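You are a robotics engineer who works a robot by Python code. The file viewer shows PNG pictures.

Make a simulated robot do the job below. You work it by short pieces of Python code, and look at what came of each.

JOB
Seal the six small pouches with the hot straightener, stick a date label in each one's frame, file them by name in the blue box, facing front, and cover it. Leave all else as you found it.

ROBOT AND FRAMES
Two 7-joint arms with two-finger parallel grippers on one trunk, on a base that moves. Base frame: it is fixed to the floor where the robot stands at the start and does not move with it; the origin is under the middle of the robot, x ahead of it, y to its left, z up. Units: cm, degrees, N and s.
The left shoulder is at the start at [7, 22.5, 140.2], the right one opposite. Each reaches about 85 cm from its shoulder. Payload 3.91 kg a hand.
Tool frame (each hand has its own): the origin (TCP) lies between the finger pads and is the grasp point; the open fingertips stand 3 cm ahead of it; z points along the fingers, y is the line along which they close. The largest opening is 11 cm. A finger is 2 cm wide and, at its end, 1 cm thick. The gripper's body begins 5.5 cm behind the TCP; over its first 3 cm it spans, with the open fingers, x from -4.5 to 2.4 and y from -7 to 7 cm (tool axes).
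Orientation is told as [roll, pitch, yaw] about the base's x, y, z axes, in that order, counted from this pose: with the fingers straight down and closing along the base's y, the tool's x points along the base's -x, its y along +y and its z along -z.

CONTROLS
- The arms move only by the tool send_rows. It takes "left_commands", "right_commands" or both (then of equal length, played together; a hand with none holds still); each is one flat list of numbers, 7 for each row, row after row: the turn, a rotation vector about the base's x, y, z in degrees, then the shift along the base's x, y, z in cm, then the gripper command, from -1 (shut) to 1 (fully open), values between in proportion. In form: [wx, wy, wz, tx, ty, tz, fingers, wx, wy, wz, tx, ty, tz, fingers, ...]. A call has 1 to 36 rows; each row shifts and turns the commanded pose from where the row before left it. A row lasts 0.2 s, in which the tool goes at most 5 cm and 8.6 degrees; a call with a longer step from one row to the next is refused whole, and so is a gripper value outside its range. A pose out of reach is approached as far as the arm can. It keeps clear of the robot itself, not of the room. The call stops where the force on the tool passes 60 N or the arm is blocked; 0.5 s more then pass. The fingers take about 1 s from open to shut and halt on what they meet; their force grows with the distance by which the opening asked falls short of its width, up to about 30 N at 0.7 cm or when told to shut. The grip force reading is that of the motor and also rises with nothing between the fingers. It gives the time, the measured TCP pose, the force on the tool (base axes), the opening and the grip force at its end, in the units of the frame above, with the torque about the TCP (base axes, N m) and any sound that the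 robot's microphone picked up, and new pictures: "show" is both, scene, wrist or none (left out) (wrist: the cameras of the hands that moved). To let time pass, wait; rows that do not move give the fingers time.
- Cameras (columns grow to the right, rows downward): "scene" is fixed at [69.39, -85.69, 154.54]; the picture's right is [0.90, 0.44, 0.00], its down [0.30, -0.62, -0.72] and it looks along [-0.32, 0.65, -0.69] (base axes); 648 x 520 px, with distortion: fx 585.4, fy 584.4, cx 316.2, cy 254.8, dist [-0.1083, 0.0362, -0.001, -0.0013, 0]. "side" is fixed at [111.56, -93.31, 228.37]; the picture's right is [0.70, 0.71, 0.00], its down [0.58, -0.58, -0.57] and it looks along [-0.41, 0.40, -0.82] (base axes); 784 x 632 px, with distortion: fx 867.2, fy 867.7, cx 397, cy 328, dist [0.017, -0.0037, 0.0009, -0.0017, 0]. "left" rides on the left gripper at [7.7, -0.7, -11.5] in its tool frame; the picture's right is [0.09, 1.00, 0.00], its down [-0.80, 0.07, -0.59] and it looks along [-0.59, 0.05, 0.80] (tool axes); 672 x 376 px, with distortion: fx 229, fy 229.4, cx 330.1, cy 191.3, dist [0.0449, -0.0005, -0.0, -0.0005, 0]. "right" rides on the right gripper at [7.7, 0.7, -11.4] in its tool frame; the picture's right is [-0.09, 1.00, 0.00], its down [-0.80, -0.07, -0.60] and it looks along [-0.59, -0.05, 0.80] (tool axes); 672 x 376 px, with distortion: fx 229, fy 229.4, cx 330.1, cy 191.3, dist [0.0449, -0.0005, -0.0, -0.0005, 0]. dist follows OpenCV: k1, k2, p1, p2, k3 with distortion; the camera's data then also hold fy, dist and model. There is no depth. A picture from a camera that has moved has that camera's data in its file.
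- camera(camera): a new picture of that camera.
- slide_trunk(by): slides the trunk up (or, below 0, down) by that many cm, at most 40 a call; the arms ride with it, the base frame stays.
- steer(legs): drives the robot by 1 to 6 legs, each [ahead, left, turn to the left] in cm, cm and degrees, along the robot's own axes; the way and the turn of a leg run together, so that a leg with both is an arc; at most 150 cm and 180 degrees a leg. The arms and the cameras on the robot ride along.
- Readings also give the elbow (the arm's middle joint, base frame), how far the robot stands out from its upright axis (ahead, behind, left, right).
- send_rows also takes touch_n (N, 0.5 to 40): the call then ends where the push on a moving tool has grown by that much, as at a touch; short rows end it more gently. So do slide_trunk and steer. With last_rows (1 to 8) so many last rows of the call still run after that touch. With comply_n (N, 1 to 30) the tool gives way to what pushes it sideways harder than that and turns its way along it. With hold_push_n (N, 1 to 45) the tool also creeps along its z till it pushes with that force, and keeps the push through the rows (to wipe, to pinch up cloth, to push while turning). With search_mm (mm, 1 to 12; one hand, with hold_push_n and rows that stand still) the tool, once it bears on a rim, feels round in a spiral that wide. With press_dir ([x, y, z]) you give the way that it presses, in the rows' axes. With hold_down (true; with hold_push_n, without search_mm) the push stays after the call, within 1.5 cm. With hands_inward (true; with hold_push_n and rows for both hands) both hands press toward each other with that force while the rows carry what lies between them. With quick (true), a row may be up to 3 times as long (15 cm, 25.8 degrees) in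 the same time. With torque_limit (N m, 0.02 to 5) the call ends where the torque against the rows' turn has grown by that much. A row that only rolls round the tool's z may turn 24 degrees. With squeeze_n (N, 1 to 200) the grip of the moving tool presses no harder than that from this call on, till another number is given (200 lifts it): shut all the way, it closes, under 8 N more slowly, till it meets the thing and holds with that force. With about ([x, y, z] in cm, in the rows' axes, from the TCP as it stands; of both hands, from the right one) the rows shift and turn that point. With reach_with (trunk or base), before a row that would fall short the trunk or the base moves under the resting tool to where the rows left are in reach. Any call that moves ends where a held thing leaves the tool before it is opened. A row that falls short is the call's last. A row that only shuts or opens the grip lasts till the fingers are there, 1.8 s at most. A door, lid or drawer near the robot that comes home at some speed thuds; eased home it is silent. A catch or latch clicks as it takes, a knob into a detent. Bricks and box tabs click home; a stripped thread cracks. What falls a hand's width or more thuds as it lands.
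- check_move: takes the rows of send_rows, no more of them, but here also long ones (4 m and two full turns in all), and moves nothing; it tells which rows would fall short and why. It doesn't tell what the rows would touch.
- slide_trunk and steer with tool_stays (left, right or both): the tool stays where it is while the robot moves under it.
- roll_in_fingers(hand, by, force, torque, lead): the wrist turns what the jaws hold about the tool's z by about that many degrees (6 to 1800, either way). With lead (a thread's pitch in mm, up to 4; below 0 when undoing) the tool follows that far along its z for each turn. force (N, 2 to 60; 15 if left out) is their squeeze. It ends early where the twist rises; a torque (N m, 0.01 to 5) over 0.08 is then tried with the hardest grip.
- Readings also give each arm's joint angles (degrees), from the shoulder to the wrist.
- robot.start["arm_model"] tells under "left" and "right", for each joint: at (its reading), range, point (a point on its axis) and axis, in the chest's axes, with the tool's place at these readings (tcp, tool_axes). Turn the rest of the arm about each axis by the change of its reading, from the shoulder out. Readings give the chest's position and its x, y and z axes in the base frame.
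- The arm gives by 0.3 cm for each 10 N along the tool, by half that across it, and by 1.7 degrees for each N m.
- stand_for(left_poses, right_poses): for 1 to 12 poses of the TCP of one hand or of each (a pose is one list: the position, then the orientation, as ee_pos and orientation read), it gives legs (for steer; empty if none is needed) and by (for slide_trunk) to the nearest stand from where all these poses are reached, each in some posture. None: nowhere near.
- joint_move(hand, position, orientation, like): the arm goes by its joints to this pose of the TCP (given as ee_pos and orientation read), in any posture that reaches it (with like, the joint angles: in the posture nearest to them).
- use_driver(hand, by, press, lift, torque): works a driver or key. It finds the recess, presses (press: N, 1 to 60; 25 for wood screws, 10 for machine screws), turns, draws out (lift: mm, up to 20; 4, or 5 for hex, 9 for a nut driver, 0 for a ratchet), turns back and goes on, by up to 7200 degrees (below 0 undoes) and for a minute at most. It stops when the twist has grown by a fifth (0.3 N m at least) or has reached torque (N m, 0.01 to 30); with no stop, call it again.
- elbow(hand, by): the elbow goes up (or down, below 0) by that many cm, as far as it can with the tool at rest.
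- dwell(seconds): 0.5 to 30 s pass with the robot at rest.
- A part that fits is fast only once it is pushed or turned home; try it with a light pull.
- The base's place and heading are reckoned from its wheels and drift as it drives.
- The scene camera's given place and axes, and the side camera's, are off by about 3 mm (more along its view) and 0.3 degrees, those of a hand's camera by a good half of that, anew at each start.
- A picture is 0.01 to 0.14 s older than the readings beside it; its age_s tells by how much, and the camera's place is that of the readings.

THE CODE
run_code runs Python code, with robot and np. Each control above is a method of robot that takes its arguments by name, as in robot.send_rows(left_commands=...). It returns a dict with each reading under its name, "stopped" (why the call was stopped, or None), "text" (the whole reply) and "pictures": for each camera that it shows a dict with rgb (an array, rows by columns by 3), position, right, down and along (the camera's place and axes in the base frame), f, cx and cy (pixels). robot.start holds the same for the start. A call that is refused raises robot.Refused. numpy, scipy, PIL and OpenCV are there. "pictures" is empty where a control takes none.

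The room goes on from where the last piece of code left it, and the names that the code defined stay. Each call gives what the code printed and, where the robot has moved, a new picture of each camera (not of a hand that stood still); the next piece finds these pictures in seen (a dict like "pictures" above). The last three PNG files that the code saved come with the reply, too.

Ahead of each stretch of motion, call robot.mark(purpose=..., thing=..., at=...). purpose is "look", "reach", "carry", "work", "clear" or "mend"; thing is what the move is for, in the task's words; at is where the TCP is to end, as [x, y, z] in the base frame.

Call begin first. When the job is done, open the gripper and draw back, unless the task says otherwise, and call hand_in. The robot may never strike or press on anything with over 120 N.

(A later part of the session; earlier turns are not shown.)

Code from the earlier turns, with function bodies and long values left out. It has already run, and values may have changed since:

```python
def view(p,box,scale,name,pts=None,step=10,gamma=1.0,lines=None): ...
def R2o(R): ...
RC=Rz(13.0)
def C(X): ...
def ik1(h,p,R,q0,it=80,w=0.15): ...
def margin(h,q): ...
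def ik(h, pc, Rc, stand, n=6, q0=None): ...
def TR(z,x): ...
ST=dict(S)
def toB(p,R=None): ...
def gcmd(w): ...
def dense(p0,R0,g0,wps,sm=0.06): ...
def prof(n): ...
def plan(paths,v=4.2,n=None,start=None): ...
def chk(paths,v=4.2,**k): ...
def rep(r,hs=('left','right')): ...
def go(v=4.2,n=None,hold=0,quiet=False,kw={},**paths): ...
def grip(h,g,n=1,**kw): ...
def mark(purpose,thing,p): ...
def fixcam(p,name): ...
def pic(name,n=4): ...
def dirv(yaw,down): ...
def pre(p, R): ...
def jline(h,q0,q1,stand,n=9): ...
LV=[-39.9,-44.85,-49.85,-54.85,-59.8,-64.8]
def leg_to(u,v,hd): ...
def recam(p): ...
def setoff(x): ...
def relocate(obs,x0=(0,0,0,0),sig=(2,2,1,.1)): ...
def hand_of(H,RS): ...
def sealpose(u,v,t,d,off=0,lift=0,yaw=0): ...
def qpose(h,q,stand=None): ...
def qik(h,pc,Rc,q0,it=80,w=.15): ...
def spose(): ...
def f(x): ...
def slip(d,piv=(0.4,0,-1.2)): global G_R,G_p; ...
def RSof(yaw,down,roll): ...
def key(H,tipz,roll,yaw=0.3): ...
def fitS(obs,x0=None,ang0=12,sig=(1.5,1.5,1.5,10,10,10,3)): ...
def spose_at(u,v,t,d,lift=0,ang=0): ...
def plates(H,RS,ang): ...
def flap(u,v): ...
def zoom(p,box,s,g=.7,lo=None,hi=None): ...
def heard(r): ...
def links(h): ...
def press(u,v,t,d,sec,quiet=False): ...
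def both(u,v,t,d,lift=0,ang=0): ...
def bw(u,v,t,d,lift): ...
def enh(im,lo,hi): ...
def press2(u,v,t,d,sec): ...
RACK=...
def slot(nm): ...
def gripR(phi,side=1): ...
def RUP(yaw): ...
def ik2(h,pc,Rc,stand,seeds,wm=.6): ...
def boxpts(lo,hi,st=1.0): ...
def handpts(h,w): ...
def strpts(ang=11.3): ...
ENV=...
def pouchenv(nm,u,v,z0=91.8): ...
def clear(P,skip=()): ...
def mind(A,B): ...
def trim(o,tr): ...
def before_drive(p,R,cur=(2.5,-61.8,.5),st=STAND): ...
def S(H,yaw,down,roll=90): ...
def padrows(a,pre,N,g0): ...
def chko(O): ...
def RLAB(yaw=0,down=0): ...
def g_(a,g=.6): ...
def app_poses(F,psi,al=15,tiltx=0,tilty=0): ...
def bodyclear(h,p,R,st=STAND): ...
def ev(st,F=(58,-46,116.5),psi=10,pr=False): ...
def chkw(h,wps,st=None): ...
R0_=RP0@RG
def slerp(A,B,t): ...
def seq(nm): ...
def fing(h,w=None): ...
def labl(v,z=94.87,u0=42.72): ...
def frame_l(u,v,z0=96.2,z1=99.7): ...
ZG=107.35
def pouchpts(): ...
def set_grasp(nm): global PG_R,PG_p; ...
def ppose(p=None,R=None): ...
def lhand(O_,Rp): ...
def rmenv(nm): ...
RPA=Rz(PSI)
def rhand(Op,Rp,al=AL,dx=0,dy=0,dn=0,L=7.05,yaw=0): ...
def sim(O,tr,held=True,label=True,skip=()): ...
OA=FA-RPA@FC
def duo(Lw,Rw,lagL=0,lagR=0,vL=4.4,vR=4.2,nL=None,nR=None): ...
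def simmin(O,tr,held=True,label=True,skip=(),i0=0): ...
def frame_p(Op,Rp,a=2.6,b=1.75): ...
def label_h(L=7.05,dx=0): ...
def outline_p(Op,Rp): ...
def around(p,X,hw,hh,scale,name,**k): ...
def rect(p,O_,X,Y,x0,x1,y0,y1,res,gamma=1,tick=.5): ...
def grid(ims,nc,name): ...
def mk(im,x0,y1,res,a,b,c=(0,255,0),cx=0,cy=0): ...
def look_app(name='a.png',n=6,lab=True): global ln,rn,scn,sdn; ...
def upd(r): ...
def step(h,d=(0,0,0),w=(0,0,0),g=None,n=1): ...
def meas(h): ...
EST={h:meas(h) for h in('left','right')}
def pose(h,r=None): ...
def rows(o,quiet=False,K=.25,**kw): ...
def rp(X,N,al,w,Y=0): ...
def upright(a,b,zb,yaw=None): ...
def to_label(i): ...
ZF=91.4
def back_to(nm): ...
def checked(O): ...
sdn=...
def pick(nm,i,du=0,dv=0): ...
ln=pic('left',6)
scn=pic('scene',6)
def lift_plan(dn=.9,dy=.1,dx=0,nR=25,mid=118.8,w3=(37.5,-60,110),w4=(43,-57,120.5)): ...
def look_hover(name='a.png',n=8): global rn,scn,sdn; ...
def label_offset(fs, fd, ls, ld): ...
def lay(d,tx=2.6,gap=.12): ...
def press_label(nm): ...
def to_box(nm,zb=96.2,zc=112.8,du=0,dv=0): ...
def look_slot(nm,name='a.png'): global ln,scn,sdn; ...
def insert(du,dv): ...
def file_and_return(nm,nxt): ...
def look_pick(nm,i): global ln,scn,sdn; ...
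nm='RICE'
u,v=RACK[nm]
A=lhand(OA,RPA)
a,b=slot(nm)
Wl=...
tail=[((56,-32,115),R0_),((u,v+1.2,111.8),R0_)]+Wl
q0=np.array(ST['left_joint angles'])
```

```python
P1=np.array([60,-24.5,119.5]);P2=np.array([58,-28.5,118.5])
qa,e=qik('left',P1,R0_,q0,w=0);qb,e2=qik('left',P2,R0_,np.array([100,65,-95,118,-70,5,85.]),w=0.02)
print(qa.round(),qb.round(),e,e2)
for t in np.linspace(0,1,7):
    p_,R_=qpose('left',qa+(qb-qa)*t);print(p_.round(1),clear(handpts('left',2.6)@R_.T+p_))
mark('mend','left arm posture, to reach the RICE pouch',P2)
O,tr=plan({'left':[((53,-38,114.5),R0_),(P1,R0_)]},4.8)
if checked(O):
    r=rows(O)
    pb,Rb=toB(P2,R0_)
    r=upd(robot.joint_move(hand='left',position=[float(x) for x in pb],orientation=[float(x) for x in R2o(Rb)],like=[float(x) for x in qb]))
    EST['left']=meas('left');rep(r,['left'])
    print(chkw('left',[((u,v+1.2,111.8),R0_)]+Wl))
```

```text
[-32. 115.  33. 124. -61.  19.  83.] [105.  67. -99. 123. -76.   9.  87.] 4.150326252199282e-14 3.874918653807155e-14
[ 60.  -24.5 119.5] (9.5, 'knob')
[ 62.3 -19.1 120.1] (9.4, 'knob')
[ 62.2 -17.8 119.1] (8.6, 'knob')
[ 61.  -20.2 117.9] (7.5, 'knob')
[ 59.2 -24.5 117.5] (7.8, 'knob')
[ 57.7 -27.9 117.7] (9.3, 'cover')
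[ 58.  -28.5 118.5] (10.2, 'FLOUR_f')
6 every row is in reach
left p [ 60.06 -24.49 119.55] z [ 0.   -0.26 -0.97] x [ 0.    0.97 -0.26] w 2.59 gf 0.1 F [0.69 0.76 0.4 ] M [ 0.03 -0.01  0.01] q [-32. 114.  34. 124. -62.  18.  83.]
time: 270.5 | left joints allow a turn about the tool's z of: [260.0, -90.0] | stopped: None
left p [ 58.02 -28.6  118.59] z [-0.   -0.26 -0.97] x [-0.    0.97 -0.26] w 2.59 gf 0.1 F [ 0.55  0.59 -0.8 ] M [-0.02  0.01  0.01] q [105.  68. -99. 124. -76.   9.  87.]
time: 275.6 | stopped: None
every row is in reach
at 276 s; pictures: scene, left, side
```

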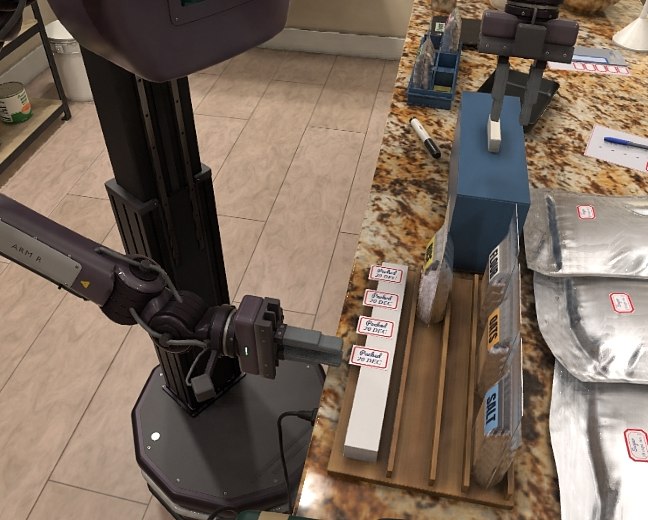

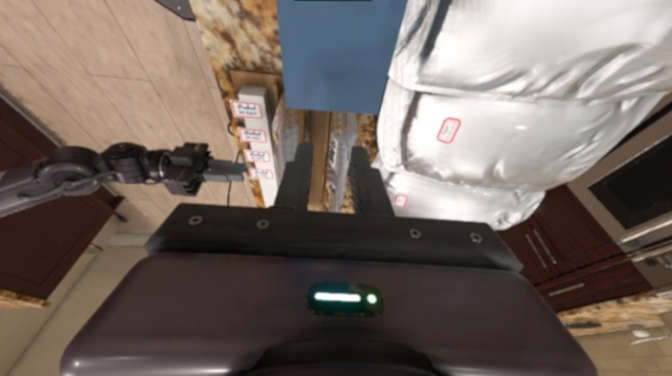

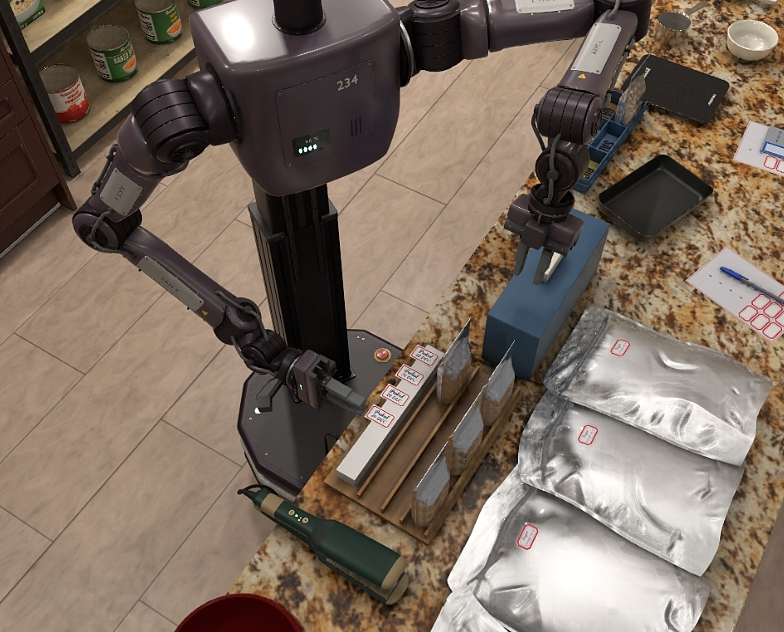

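```python
mark('reach','RICE pouch and a date label',(u,v,ZG))
r=go(left=[((53.5,-36.5,114.5),R0_),((u-.08,v+1.2,111.8),R0_)],v=4.6,quiet=True)
pick('RICE',3,du=-.1)
ln=pic('left',6);scn=pic('scene',6)
view(ln,(200,0,460,215),3.6,'b.png',lines=[flap(*RACK['RICE'])])
around(scn,(43.5,LV[3],95),65,45,7,'c.png',lines=[labl(LV[3])])
O=lift_plan(dx=.15,w3=(37.3,-58,110))
if checked(O) and ST['left_grip_width']<.2 and .005<ST['right_grip_width']<.1:
    mark('carry','RICE pouch, face up, and its date label',lhand(OA,RPA)[0])
    r=rows(O);look_hover()
```

```text
left p [ 51.97 -41.2  107.33] z [-0.   -0.26 -0.97] x [ 0.    0.97 -0.26] w 0.1 gf 30.1 F [ 0.86 -0.71 -0.4 ] M [ 0.02 -0.04  0.03] q [  91.   40. -106.  115.  -61.   -8.  101.]
right p [ 40.76 -54.96  94.92] z [ 1.  0. -0.] x [ 0. -1. -0.] w 0.0 gf 27.9 F [1.31 1.24 0.9 ] M [-0.02 -0.04  0.04] q [-23.  28. -34.  94.  14.  28. -75.]
time: 280.1 | left joints allow a turn about the tool's z of: [290.0, -70.0] | right joints allow a turn about the tool's z of: [230.0, -120.0] | stopped: None
[-0.   -0.57  0.  ]
P [-0.2, 0.1, 2.2, 2.7, 4.0, 4.9, 5.7, 6.7, 7.6, 7.6, 7.6, 7.5, 7.4, 7.1, 6.8, 6.6, 6.5, 6.3, 6.2, 6.1, 6.1, 6.1, 6.1, 6.1, 6.1, 6.1] (-0.2, 'rails')
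left [4.9, 6.0, 7.4, 7.8, 8.5, 9.1, 9.5, 9.9, 10.3, 10.6, 10.8, 10.6, 10.4, 10.0, 9.5, 8.9, 8.2, 7.6, 7.1, 6.2, 5.5, 5.2, 5.2, 5.2, 5.2, 5.2] (4.9, 'FLOUR_f')
right [0.0, 0.6, 1.1, 2.6, 4.2, 5.9, 7.6, 9.2, 9.6, 9.9, 10.8, 12.1, 13.5, 14.9, 15.8, 15.7, 15.5, 15.2, 14.6, 14.1, 13.6, 13.1, 12.5, 11.6, 11.0, 10.6] (0.0, 'ledge')
LR [8.4, 8.5, 8.6, 8.0, 7.8, 7.1, 6.3, 5.8, 5.6, 5.6, 5.4, 4.9, 4.2, 3.6, 3.3, 3.1, 3.1, 3.0, 2.6, 2.4, 2.3, 2.3, 2.2, 1.7, 1.2, 0.8]
25 every row is in reach
at 280 s; pictures: scene, right, left, side, b.png, c.png
```

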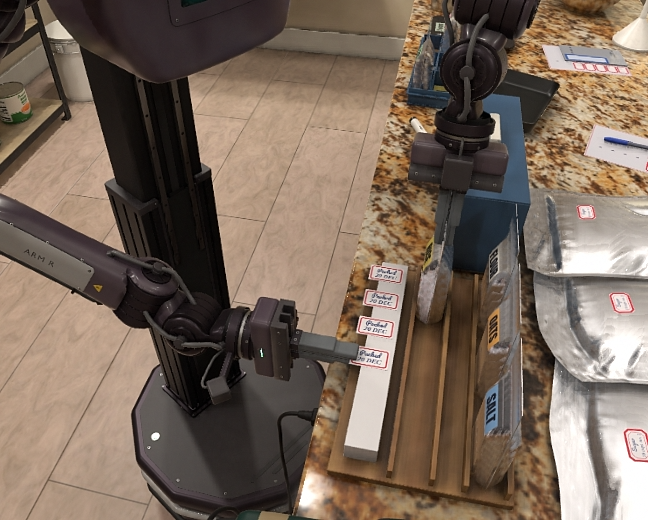

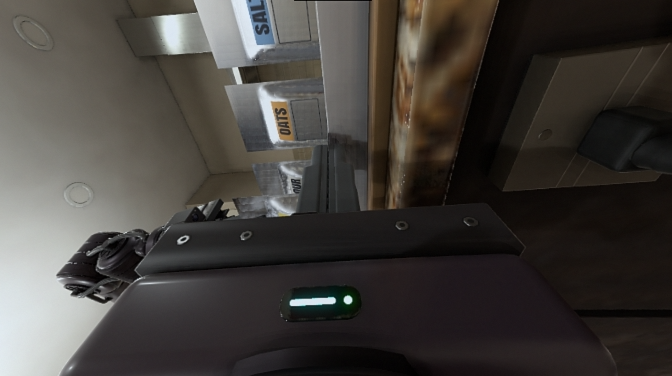

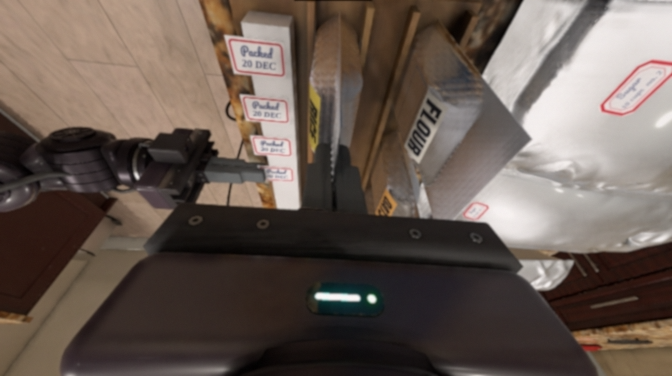

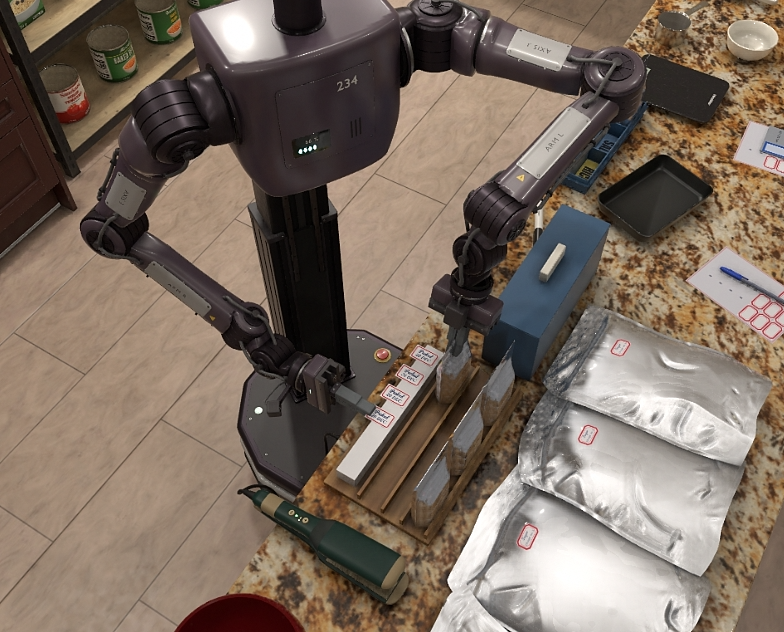

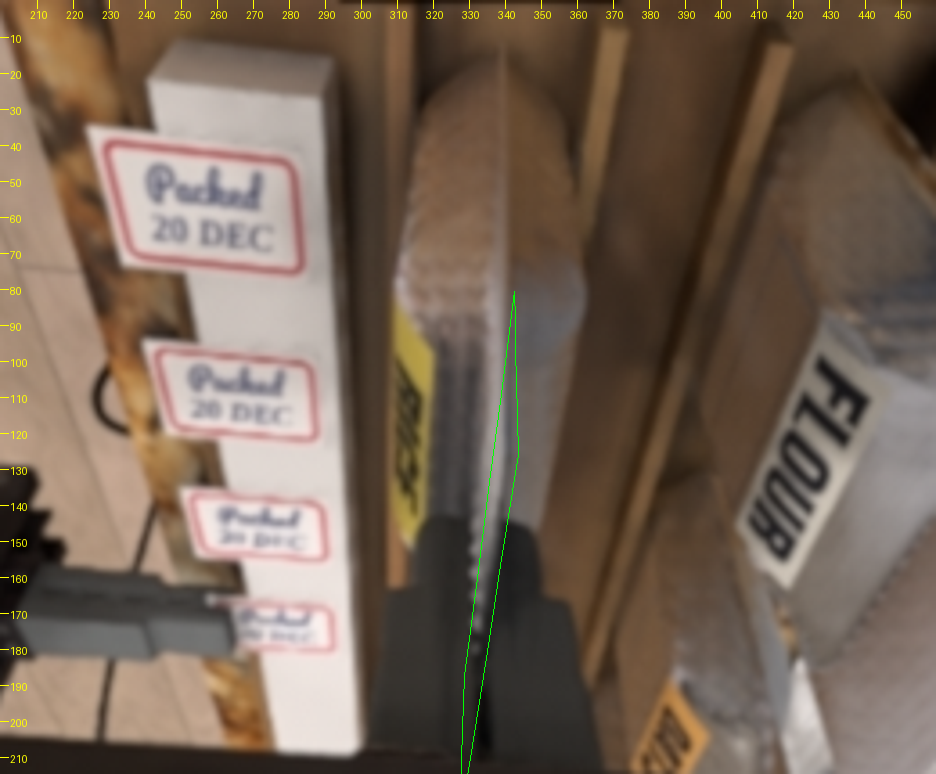

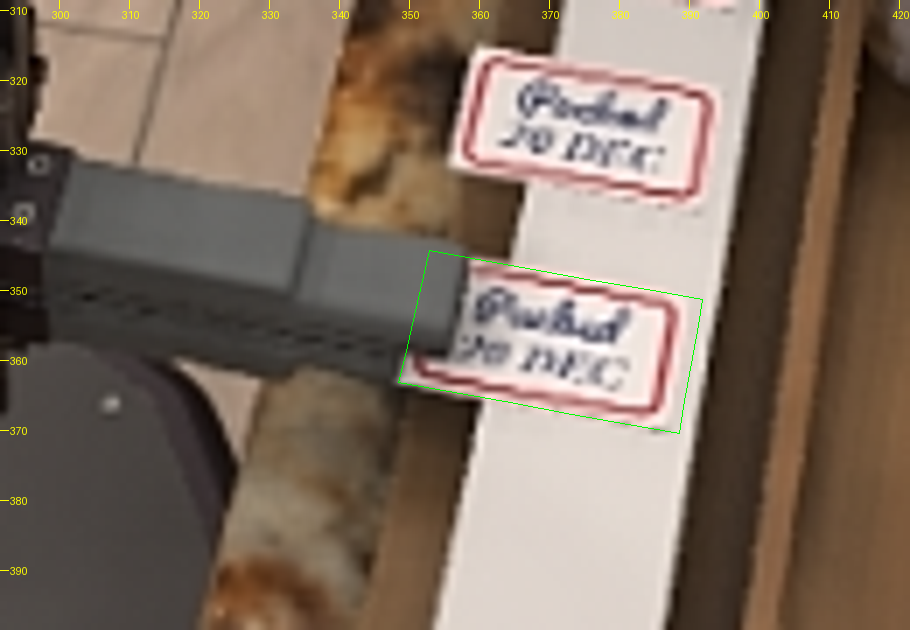

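```python
mark('carry','RICE pouch, face up, and its date label',lhand(OA,RPA)[0])
r=rows(O);look_hover()
```

```text
left p [ 54.55 -40.77 115.87] z [ 0.45 -0.89 -0.  ] x [-0.89 -0.45 -0.  ] w 0.1 gf 30.1 F [ 0.29 -0.07 -2.4 ] M [0.16 0.07 0.02] q [  46.   65. -105.  127.   50.  -10.  134.]
right p [ 52.89 -50.68 121.15] z [ 0.91  0.19 -0.37] x [ 0.21 -0.98 -0.  ] w 0.0 gf 28.4 F [ 0.81  0.84 -0.5 ] M [-0.05 -0.02 -0.02] q [ 18.  36. -35. 129. -29. -41. -35.]
time: 285.7 | left joints allow a turn about the tool's z of: [310.0, -40.0] | right joints allow a turn about the tool's z of: [150.0, -160.0] | stopped: None
label far edge in frame coords [2.66 0.05 0.9 ] F [ 56.5  -49.96 117.7 ]
at 286 s; pictures: scene, right, left, side, a.png
```

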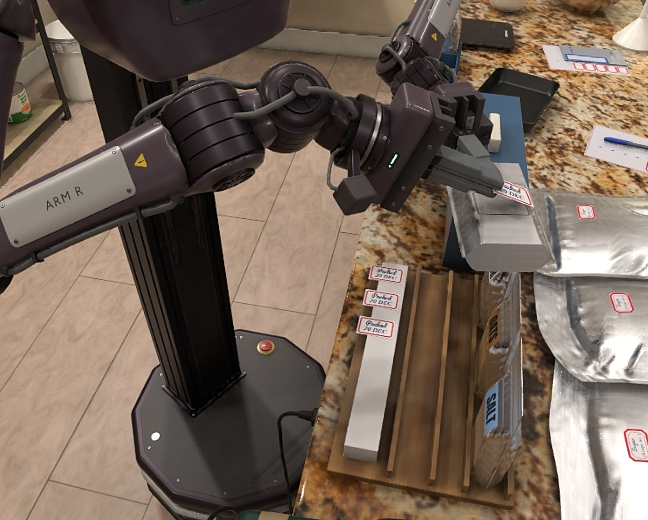

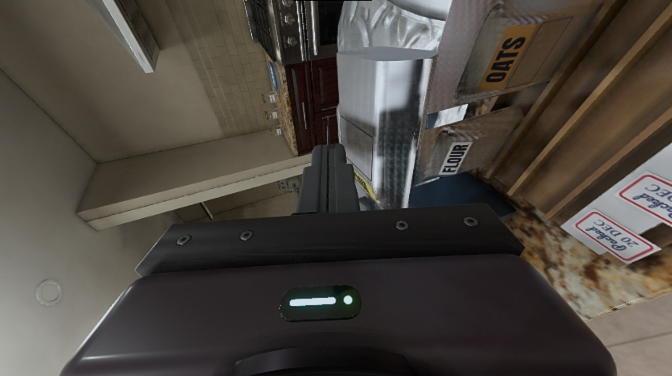

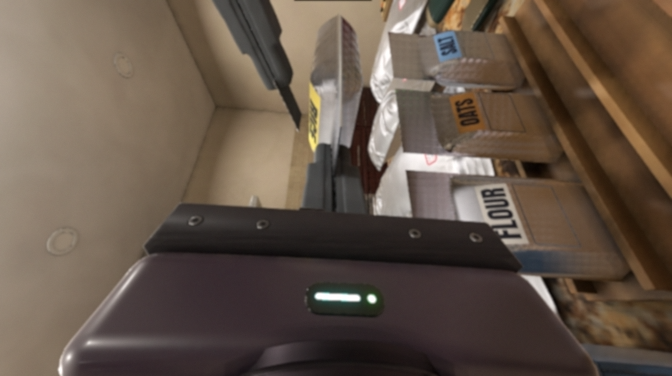

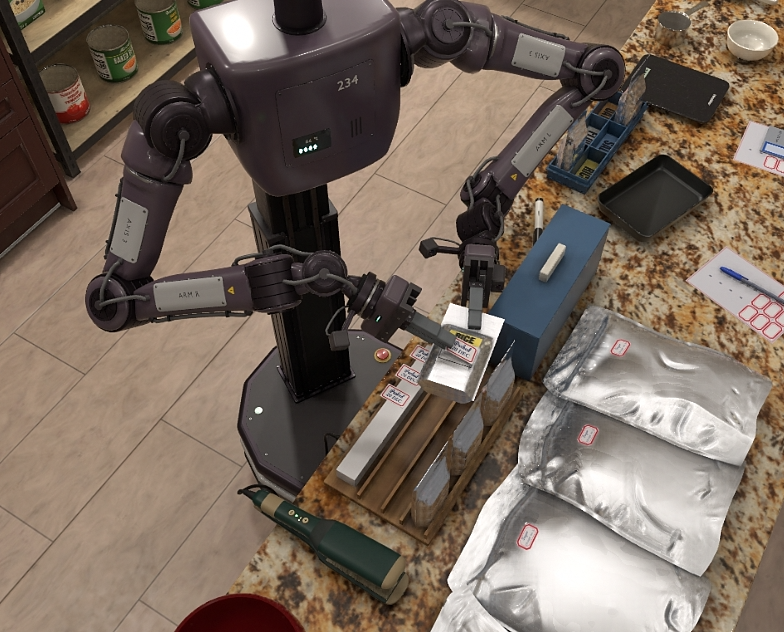

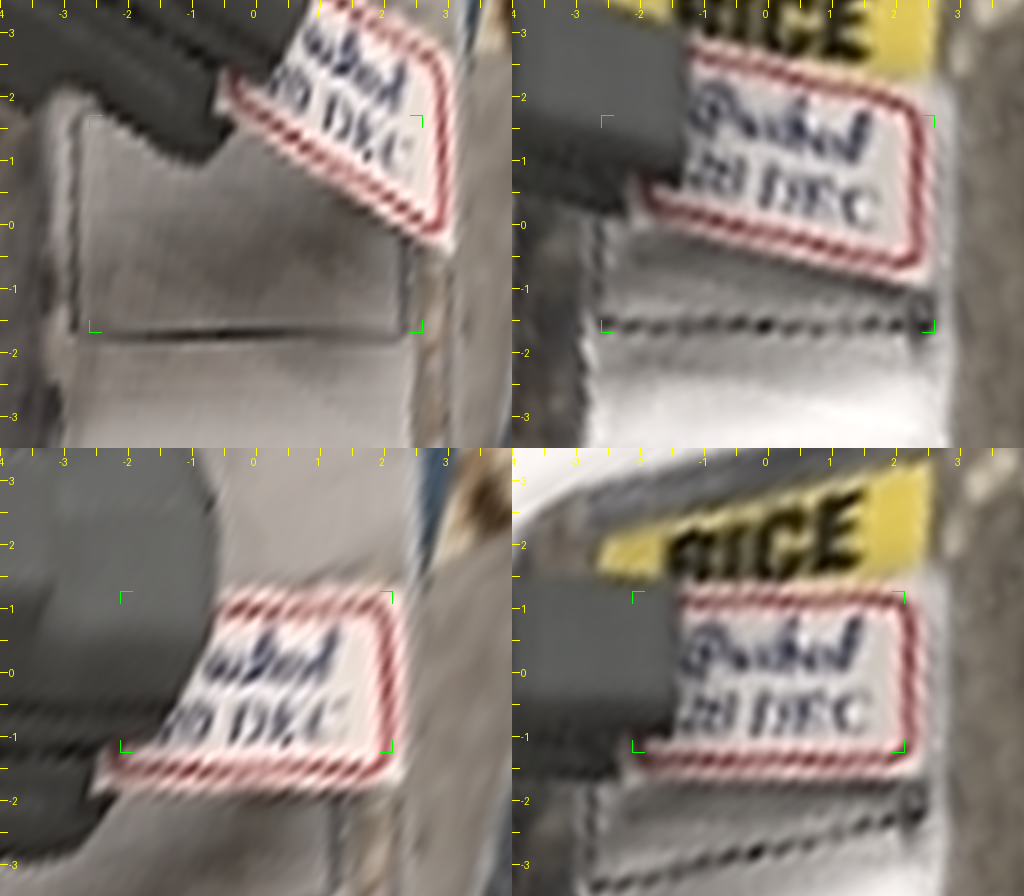

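```python
d=label_offset((-.28,-.02),(-.09,.12),(-.085,-.24),(.095,-.12))
mark('work','stick a date label in the frame of the RICE pouch',pose('right')[0]+[0,0,-.7])
lay(d,tx=2.78)
```

```text
frame [-0.14  0.31 -0.27] label far edge rel. frame centre [ 2.85 -0.26  0.99] [0.14, 0.08] [0.27, 0.17]
move [-0.07  0.26 -0.87]
[-0.85 -0.11  0.3 ]
label far edge in frame coords [ 0.5   0.22 -0.1 ] F [ 56.51 -49.88 117.71]
at 288 s; pictures: scene, right, side, a.png
```

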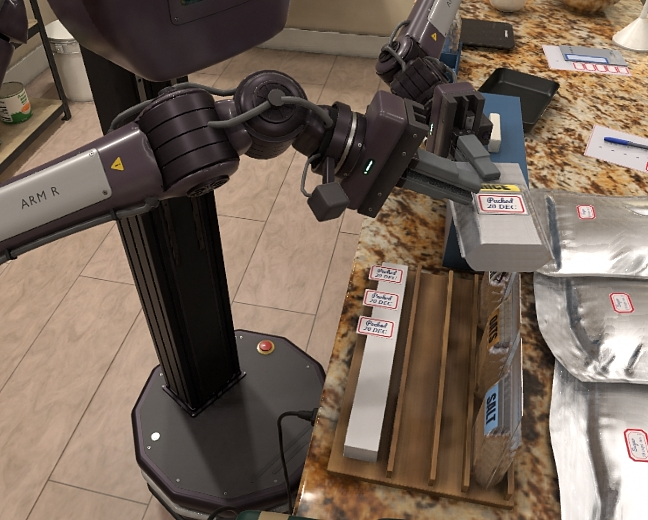

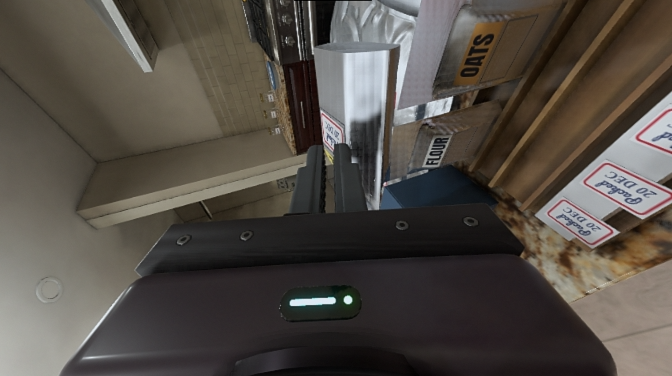

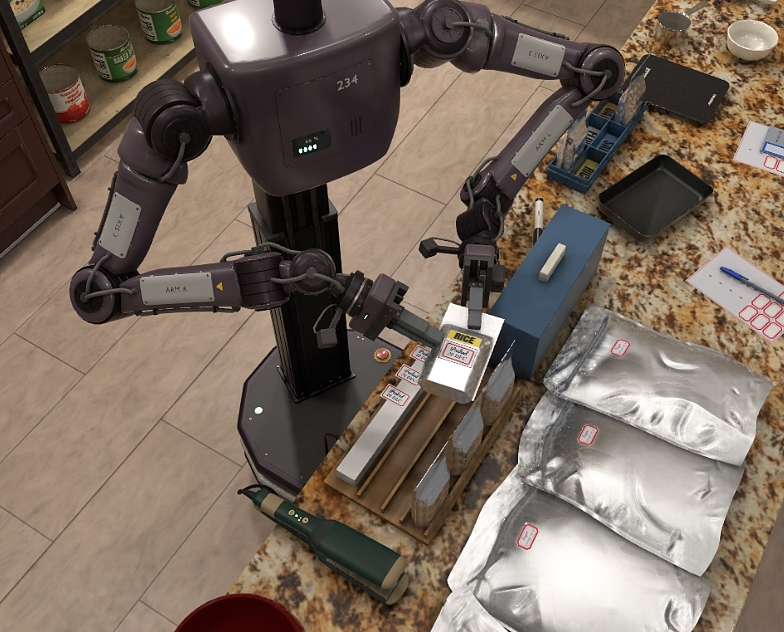

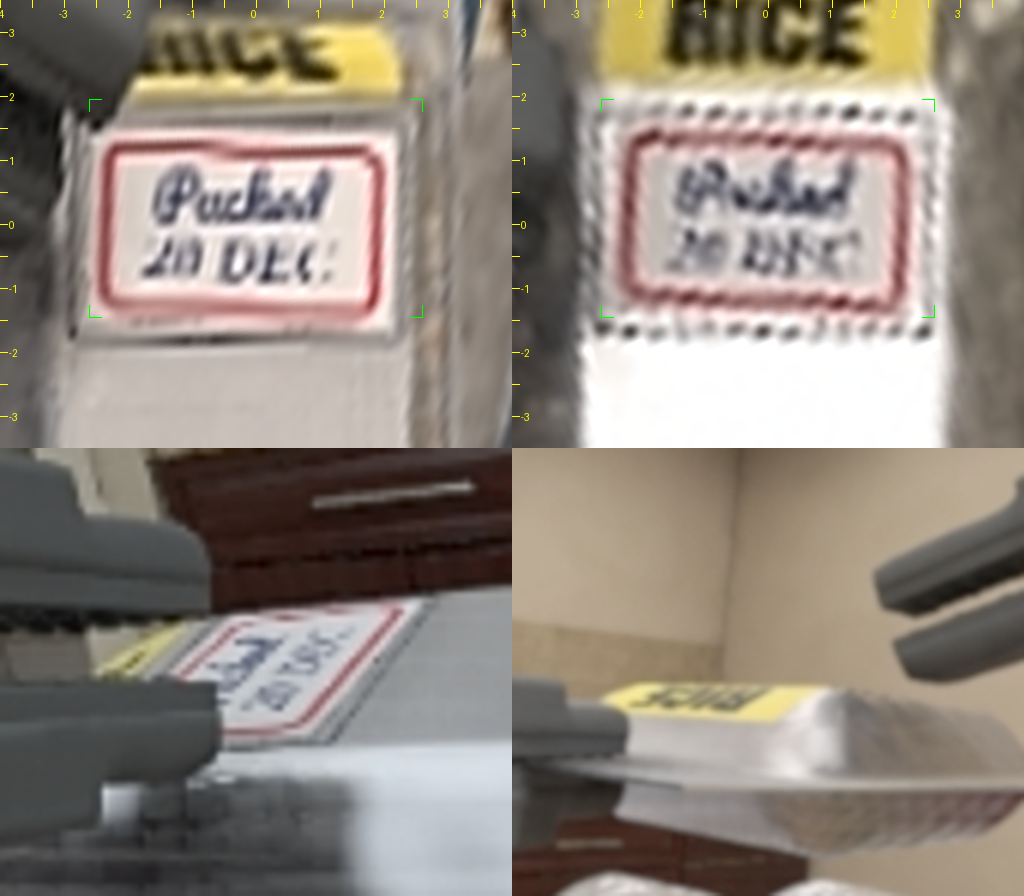

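```python
def press_label(nm,N=0.0):
    mark('work','press the date label onto the %s pouch'%nm,rp(-.8,N,0,5.3)[0])
    O,tr=plan({'right':[rp(-7.9,3.5,16,2.6),rp(-8.6,1.4,6,5.3),rp(-8.3,.1,0,5.3)]},3.8)
    r=rows(O,quiet=True);assert not r['stopped'] and ST['right_grip_width']>5
    r=go(right=[rp(-.8,N,0,5.3)],n=4,quiet=True);assert not r['stopped']
    r=rows({'right':step('right',g=-1)},squeeze_n=10,quiet=True)
    r=upd(robot.dwell(seconds=.6));print('squeeze',ST['right_grip_width'],ST['right_gripper_force'],RC.T@ST['left_ft_force'],RC.T@ST['left_moment'],heard(r))
    r=rows({'right':step('right',g=gcmd(5.3))},squeeze_n=200,quiet=True);assert ST['right_grip_width']>5
    mark('clear','%s pouch, label pressed'%nm,rp(-9.5,.1,0,5.3)[0])
    r=go(right=[rp(-9.5,.1,0,5.3)],n=4,quiet=True)
    look_app('d.png')
press_label('RICE',-.03)
BOXC=np.array([46.98,31.42])
ENV.pop('BEANS');[ENV.pop(k) for k in('BEANS_w','BEANS_f','SUGAR','SUGAR_w','SUGAR_f')]
pouchenv('BEANS',44.6,21.5,ZF);pouchenv('SUGAR',49.4,41.35,ZF)
W_,E=to_box('RICE',dv=.1)
Lw=W_+[(np.array([55.5,16.5,120.5]),E[1],-1),(E[0]+[1.2,-.6,3.5],E[1],-1),(E[0]+[.2,0,1.2],E[1],-1),(E[0],E[1],-1)]
Rw=to_label(2);O,tr=duo(Lw,Rw,vL=4.7);simmin(O,tr,label=False);checked(O)
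```

```text
squeeze 3.81 8.5 [ 0.38  1.66 -1.2 ] [0.07 0.04 0.  ] []
label far edge in frame coords [-2.68  0.1  -1.67] F [ 56.54 -49.86 117.66]
P [6.0, 6.2, 6.5, 6.8, 6.8, 6.5, 6.1, 7.2, 7.6, 5.1, 3.6, 2.8, 4.0, 4.2, 4.1, 4.8, 5.7, 9.2, 8.2, 4.5, 1.9, 0.8, 0.6] (0.6, 'BEANS')
left [5.2, 5.7, 6.4, 6.4, 7.1, 8.2, 9.9, 11.9, 14.0, 14.4, 14.6, 15.2, 16.2, 16.2, 16.5, 17.4, 18.4, 17.3, 13.9, 10.1, 6.6, 4.3, 3.5] (3.5, 'BEANS_f')
right [11.1, 11.9, 13.8, 15.7, 14.3, 11.3, 8.5, 6.1, 4.4, 2.8, 1.7, 1.7, 1.7, 1.7, 1.7, 1.7, 1.7, 1.7, 1.7, 1.7, 1.7, 1.7, 1.7] (1.7, 'board')
LR [2.6, 4.0, 6.7, 10.8, 15.2, 18.9, 22.5, 26.6, 30.5, 33.7, 36.7, 39.1, 41.6, 44.6, 47.8, 51.7, 55.7, 58.8, 61.9, 63.2, 64.0, 64.3, 64.3]
22 every row is in reach
at 300 s; pictures: scene, right, side, d.png
```

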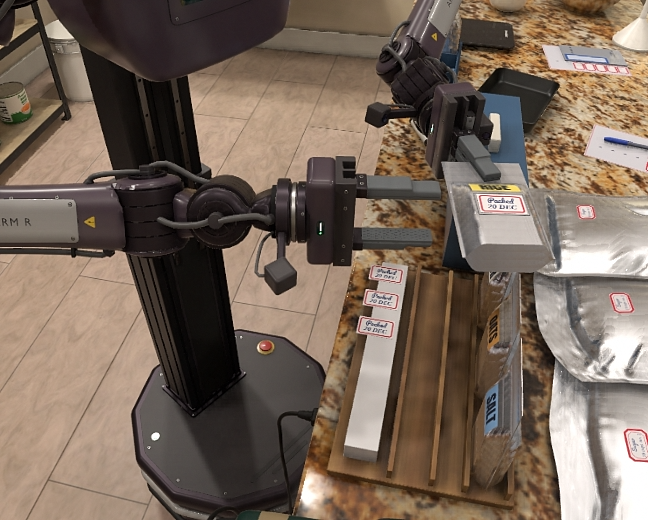

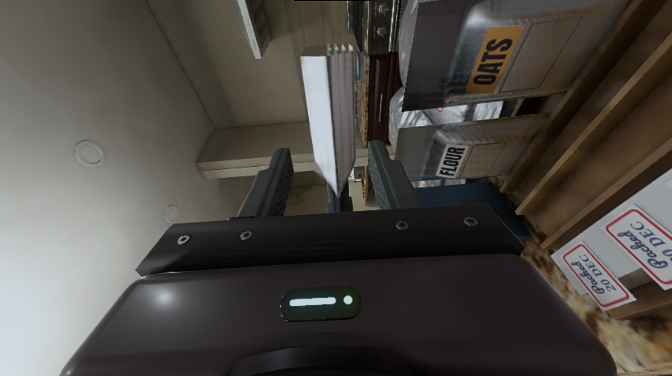

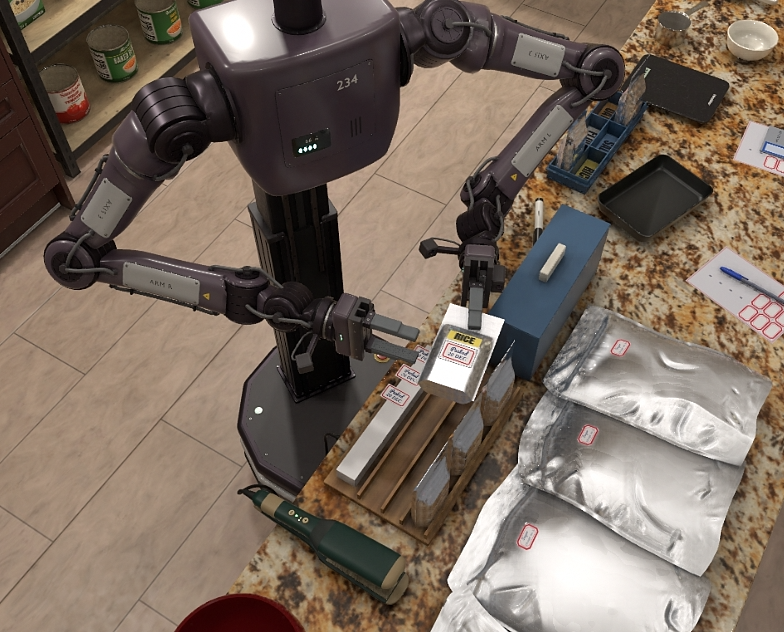

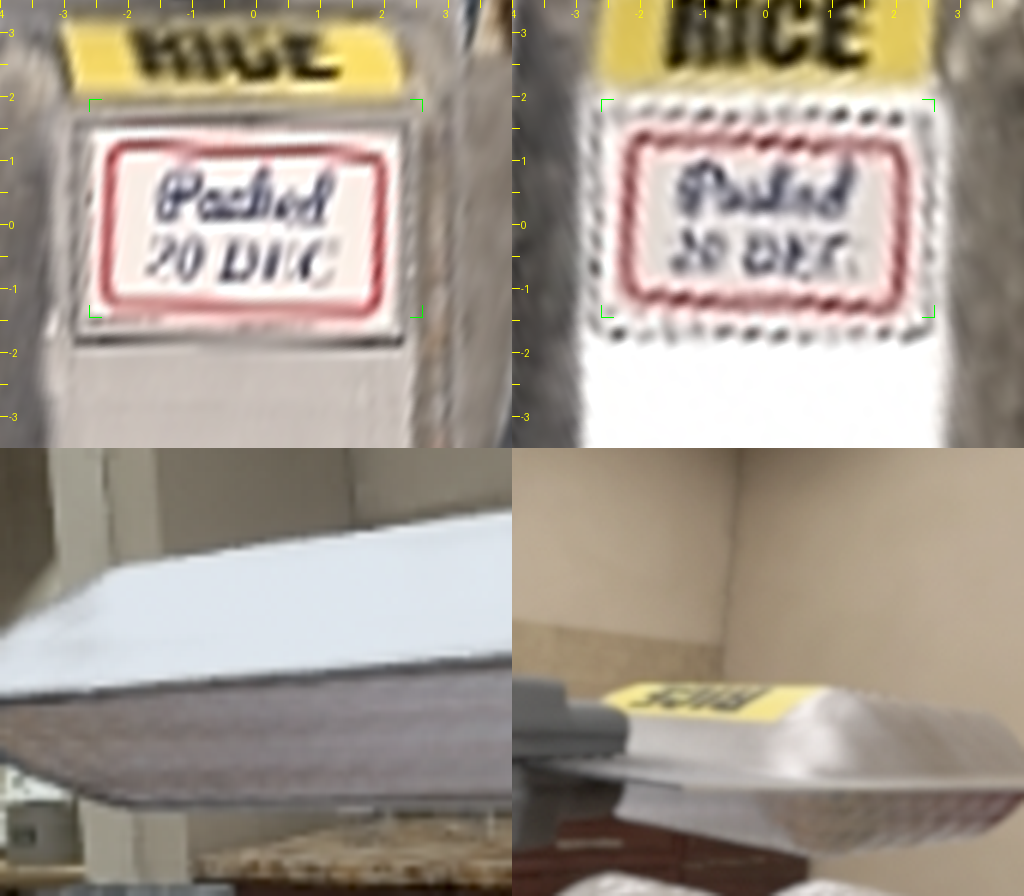

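```python
mark('carry','RICE pouch to its slot in the blue box',Lw[-1][0])
r=rows(O);look_slot('RICE')
view(ln,(250,0,450,150),5,'c.png',gamma=.7)
```

```text
left p [ 49.03  21.55 111.73] z [-0.01 -0.26 -0.97] x [ 0.02  0.97 -0.26] w 0.1 gf 30.4 F [-0.24 -1.48 -2.3 ] M [ 0.01 -0.   -0.01] q [ 22. 136. -92. 104. -19.  44.  18.]
right p [ 38.68 -50.    94.9 ] z [1. 0. 0.] x [ 0. -1.  0.] w 1.66 gf 0.1 F [ 0.63  0.06 -0.1 ] M [ 0.01 -0.02 -0.04] q [-23.  30. -45.  95.  26.  28. -75.]
time: 304.7 | left joints allow a turn about the tool's z of: [230.0, -180.0] | right joints allow a turn about the tool's z of: [260.0, -110.0] | stopped: None
slot 49.01472790951697 21.434891971829614 bottom [49.   21.53 96.2 ]
at 305 s; pictures: scene, right, left, side, a.png, b.png, c.png
```

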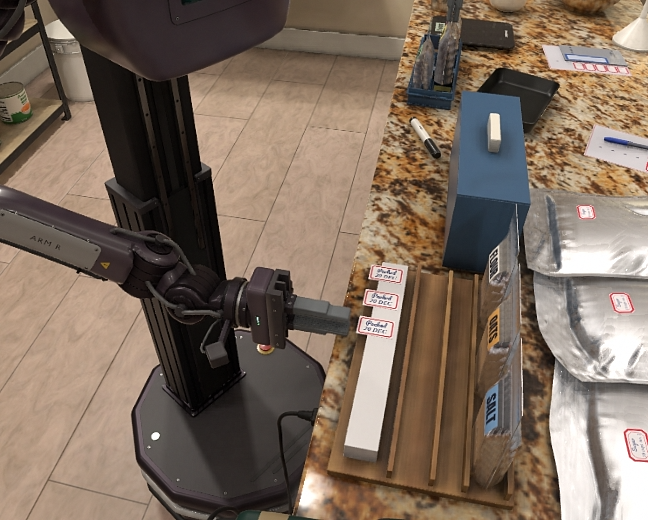

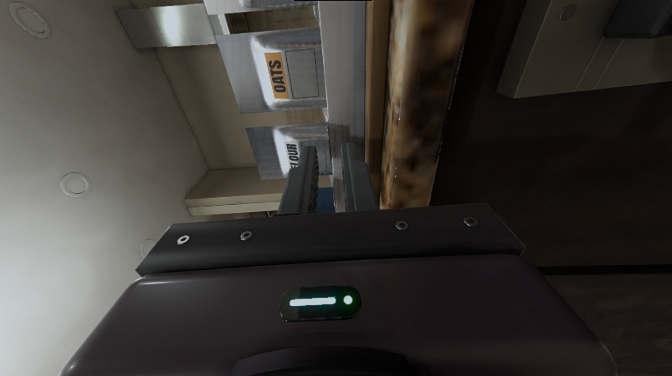

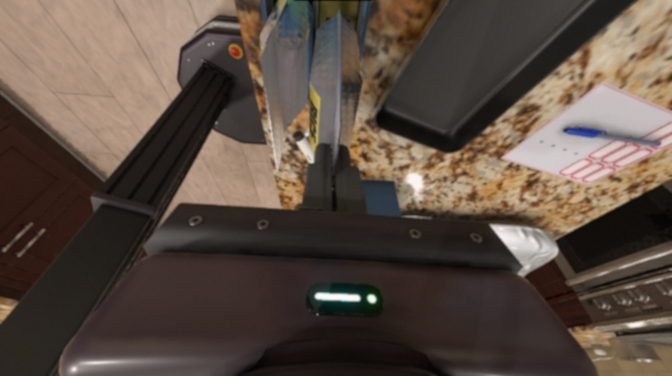

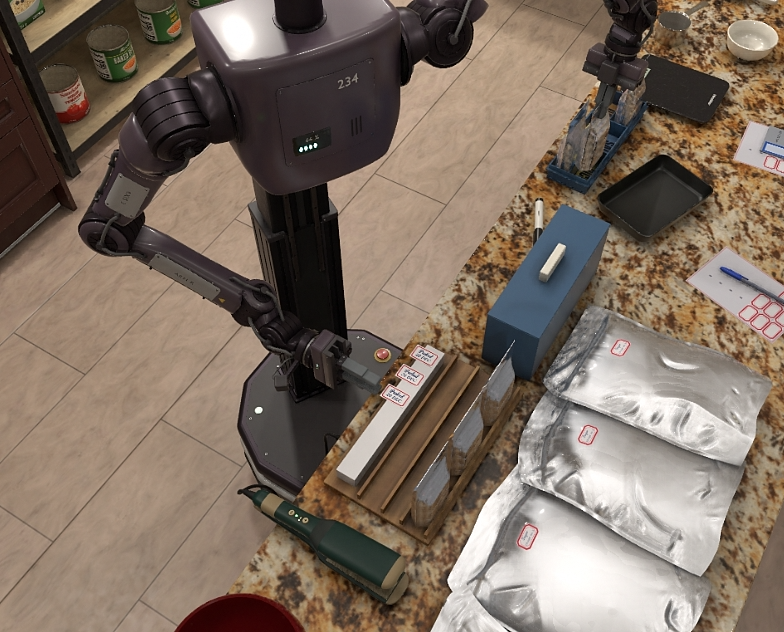

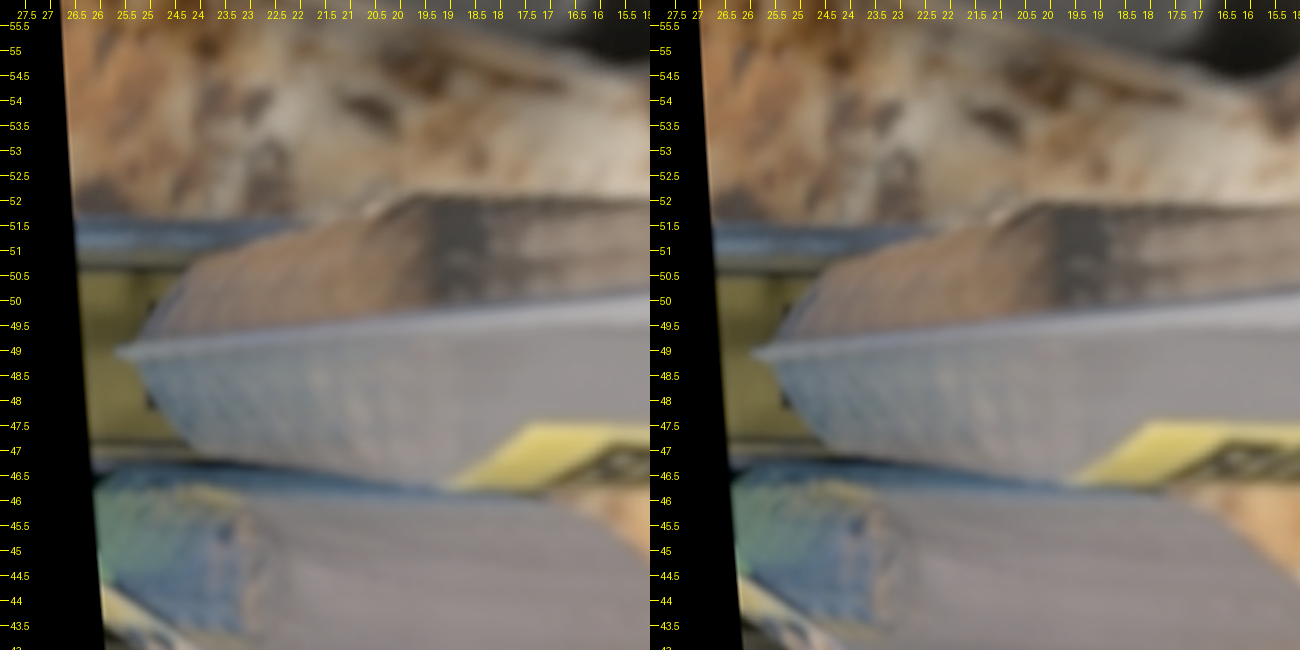

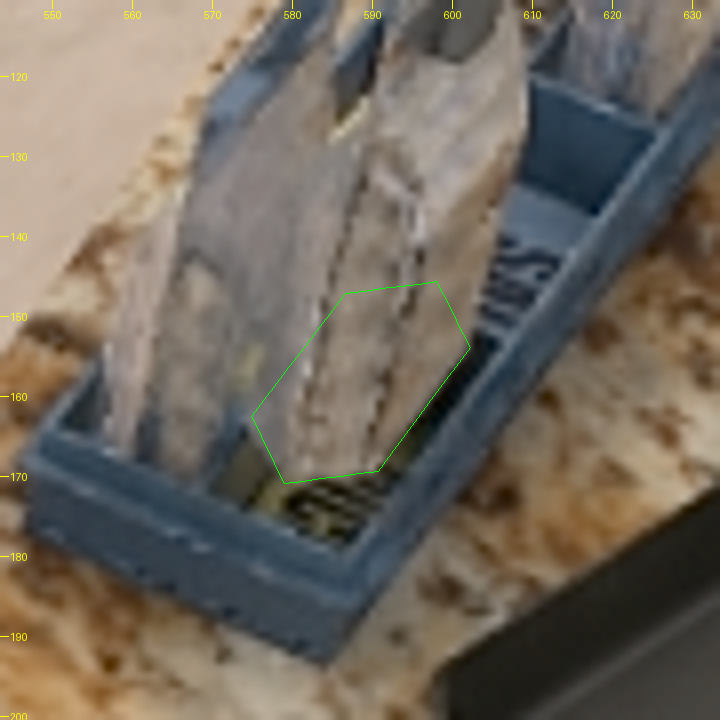

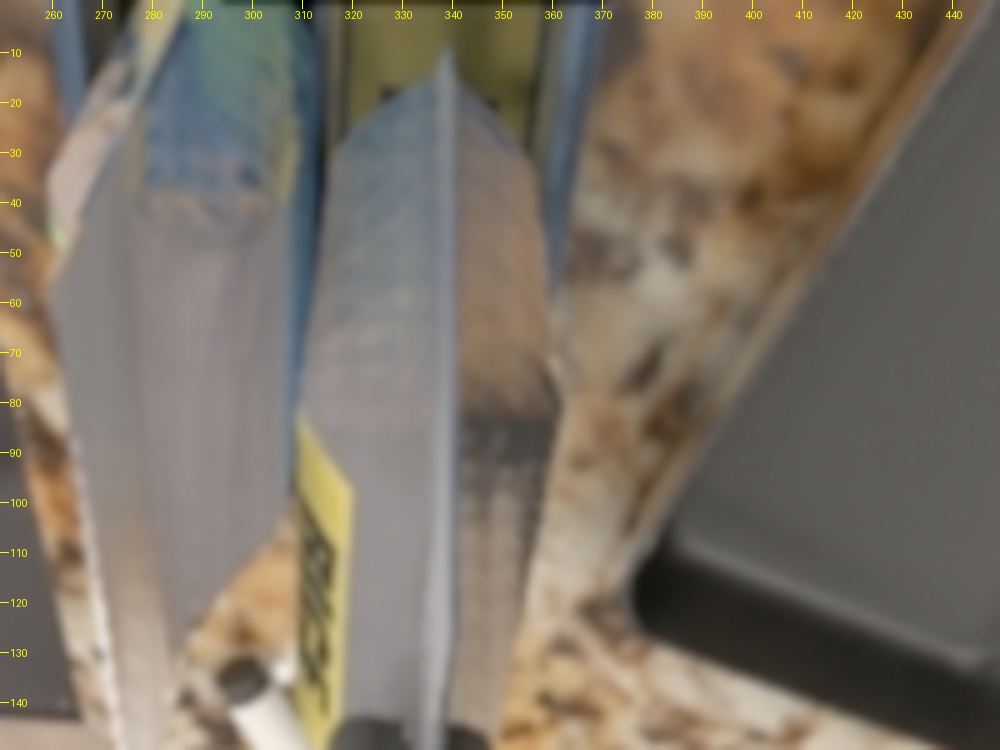

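```python
bt=insert(.02,.25)
look_slot('RICE')
```

```text
left p [ 49.07  21.77 106.74] z [-0.01 -0.26 -0.97] x [ 0.02  0.97 -0.26] w 0.1 gf 30.3 F [-0.36 -0.22 -1.7 ] M [ 0.04 -0.01  0.  ] q [ 24. 128. -96. 100. -16.  39.  18.]
time: 308.4 | left joints allow a turn about the tool's z of: [230.0, -180.0] | stopped: None
bottom [49.02 21.73 91.21]
slot 49.01472790951697 21.434891971829614 bottom [49.02 21.73 91.21]
at 308 s; pictures: scene, left, side, a.png, b.png
```

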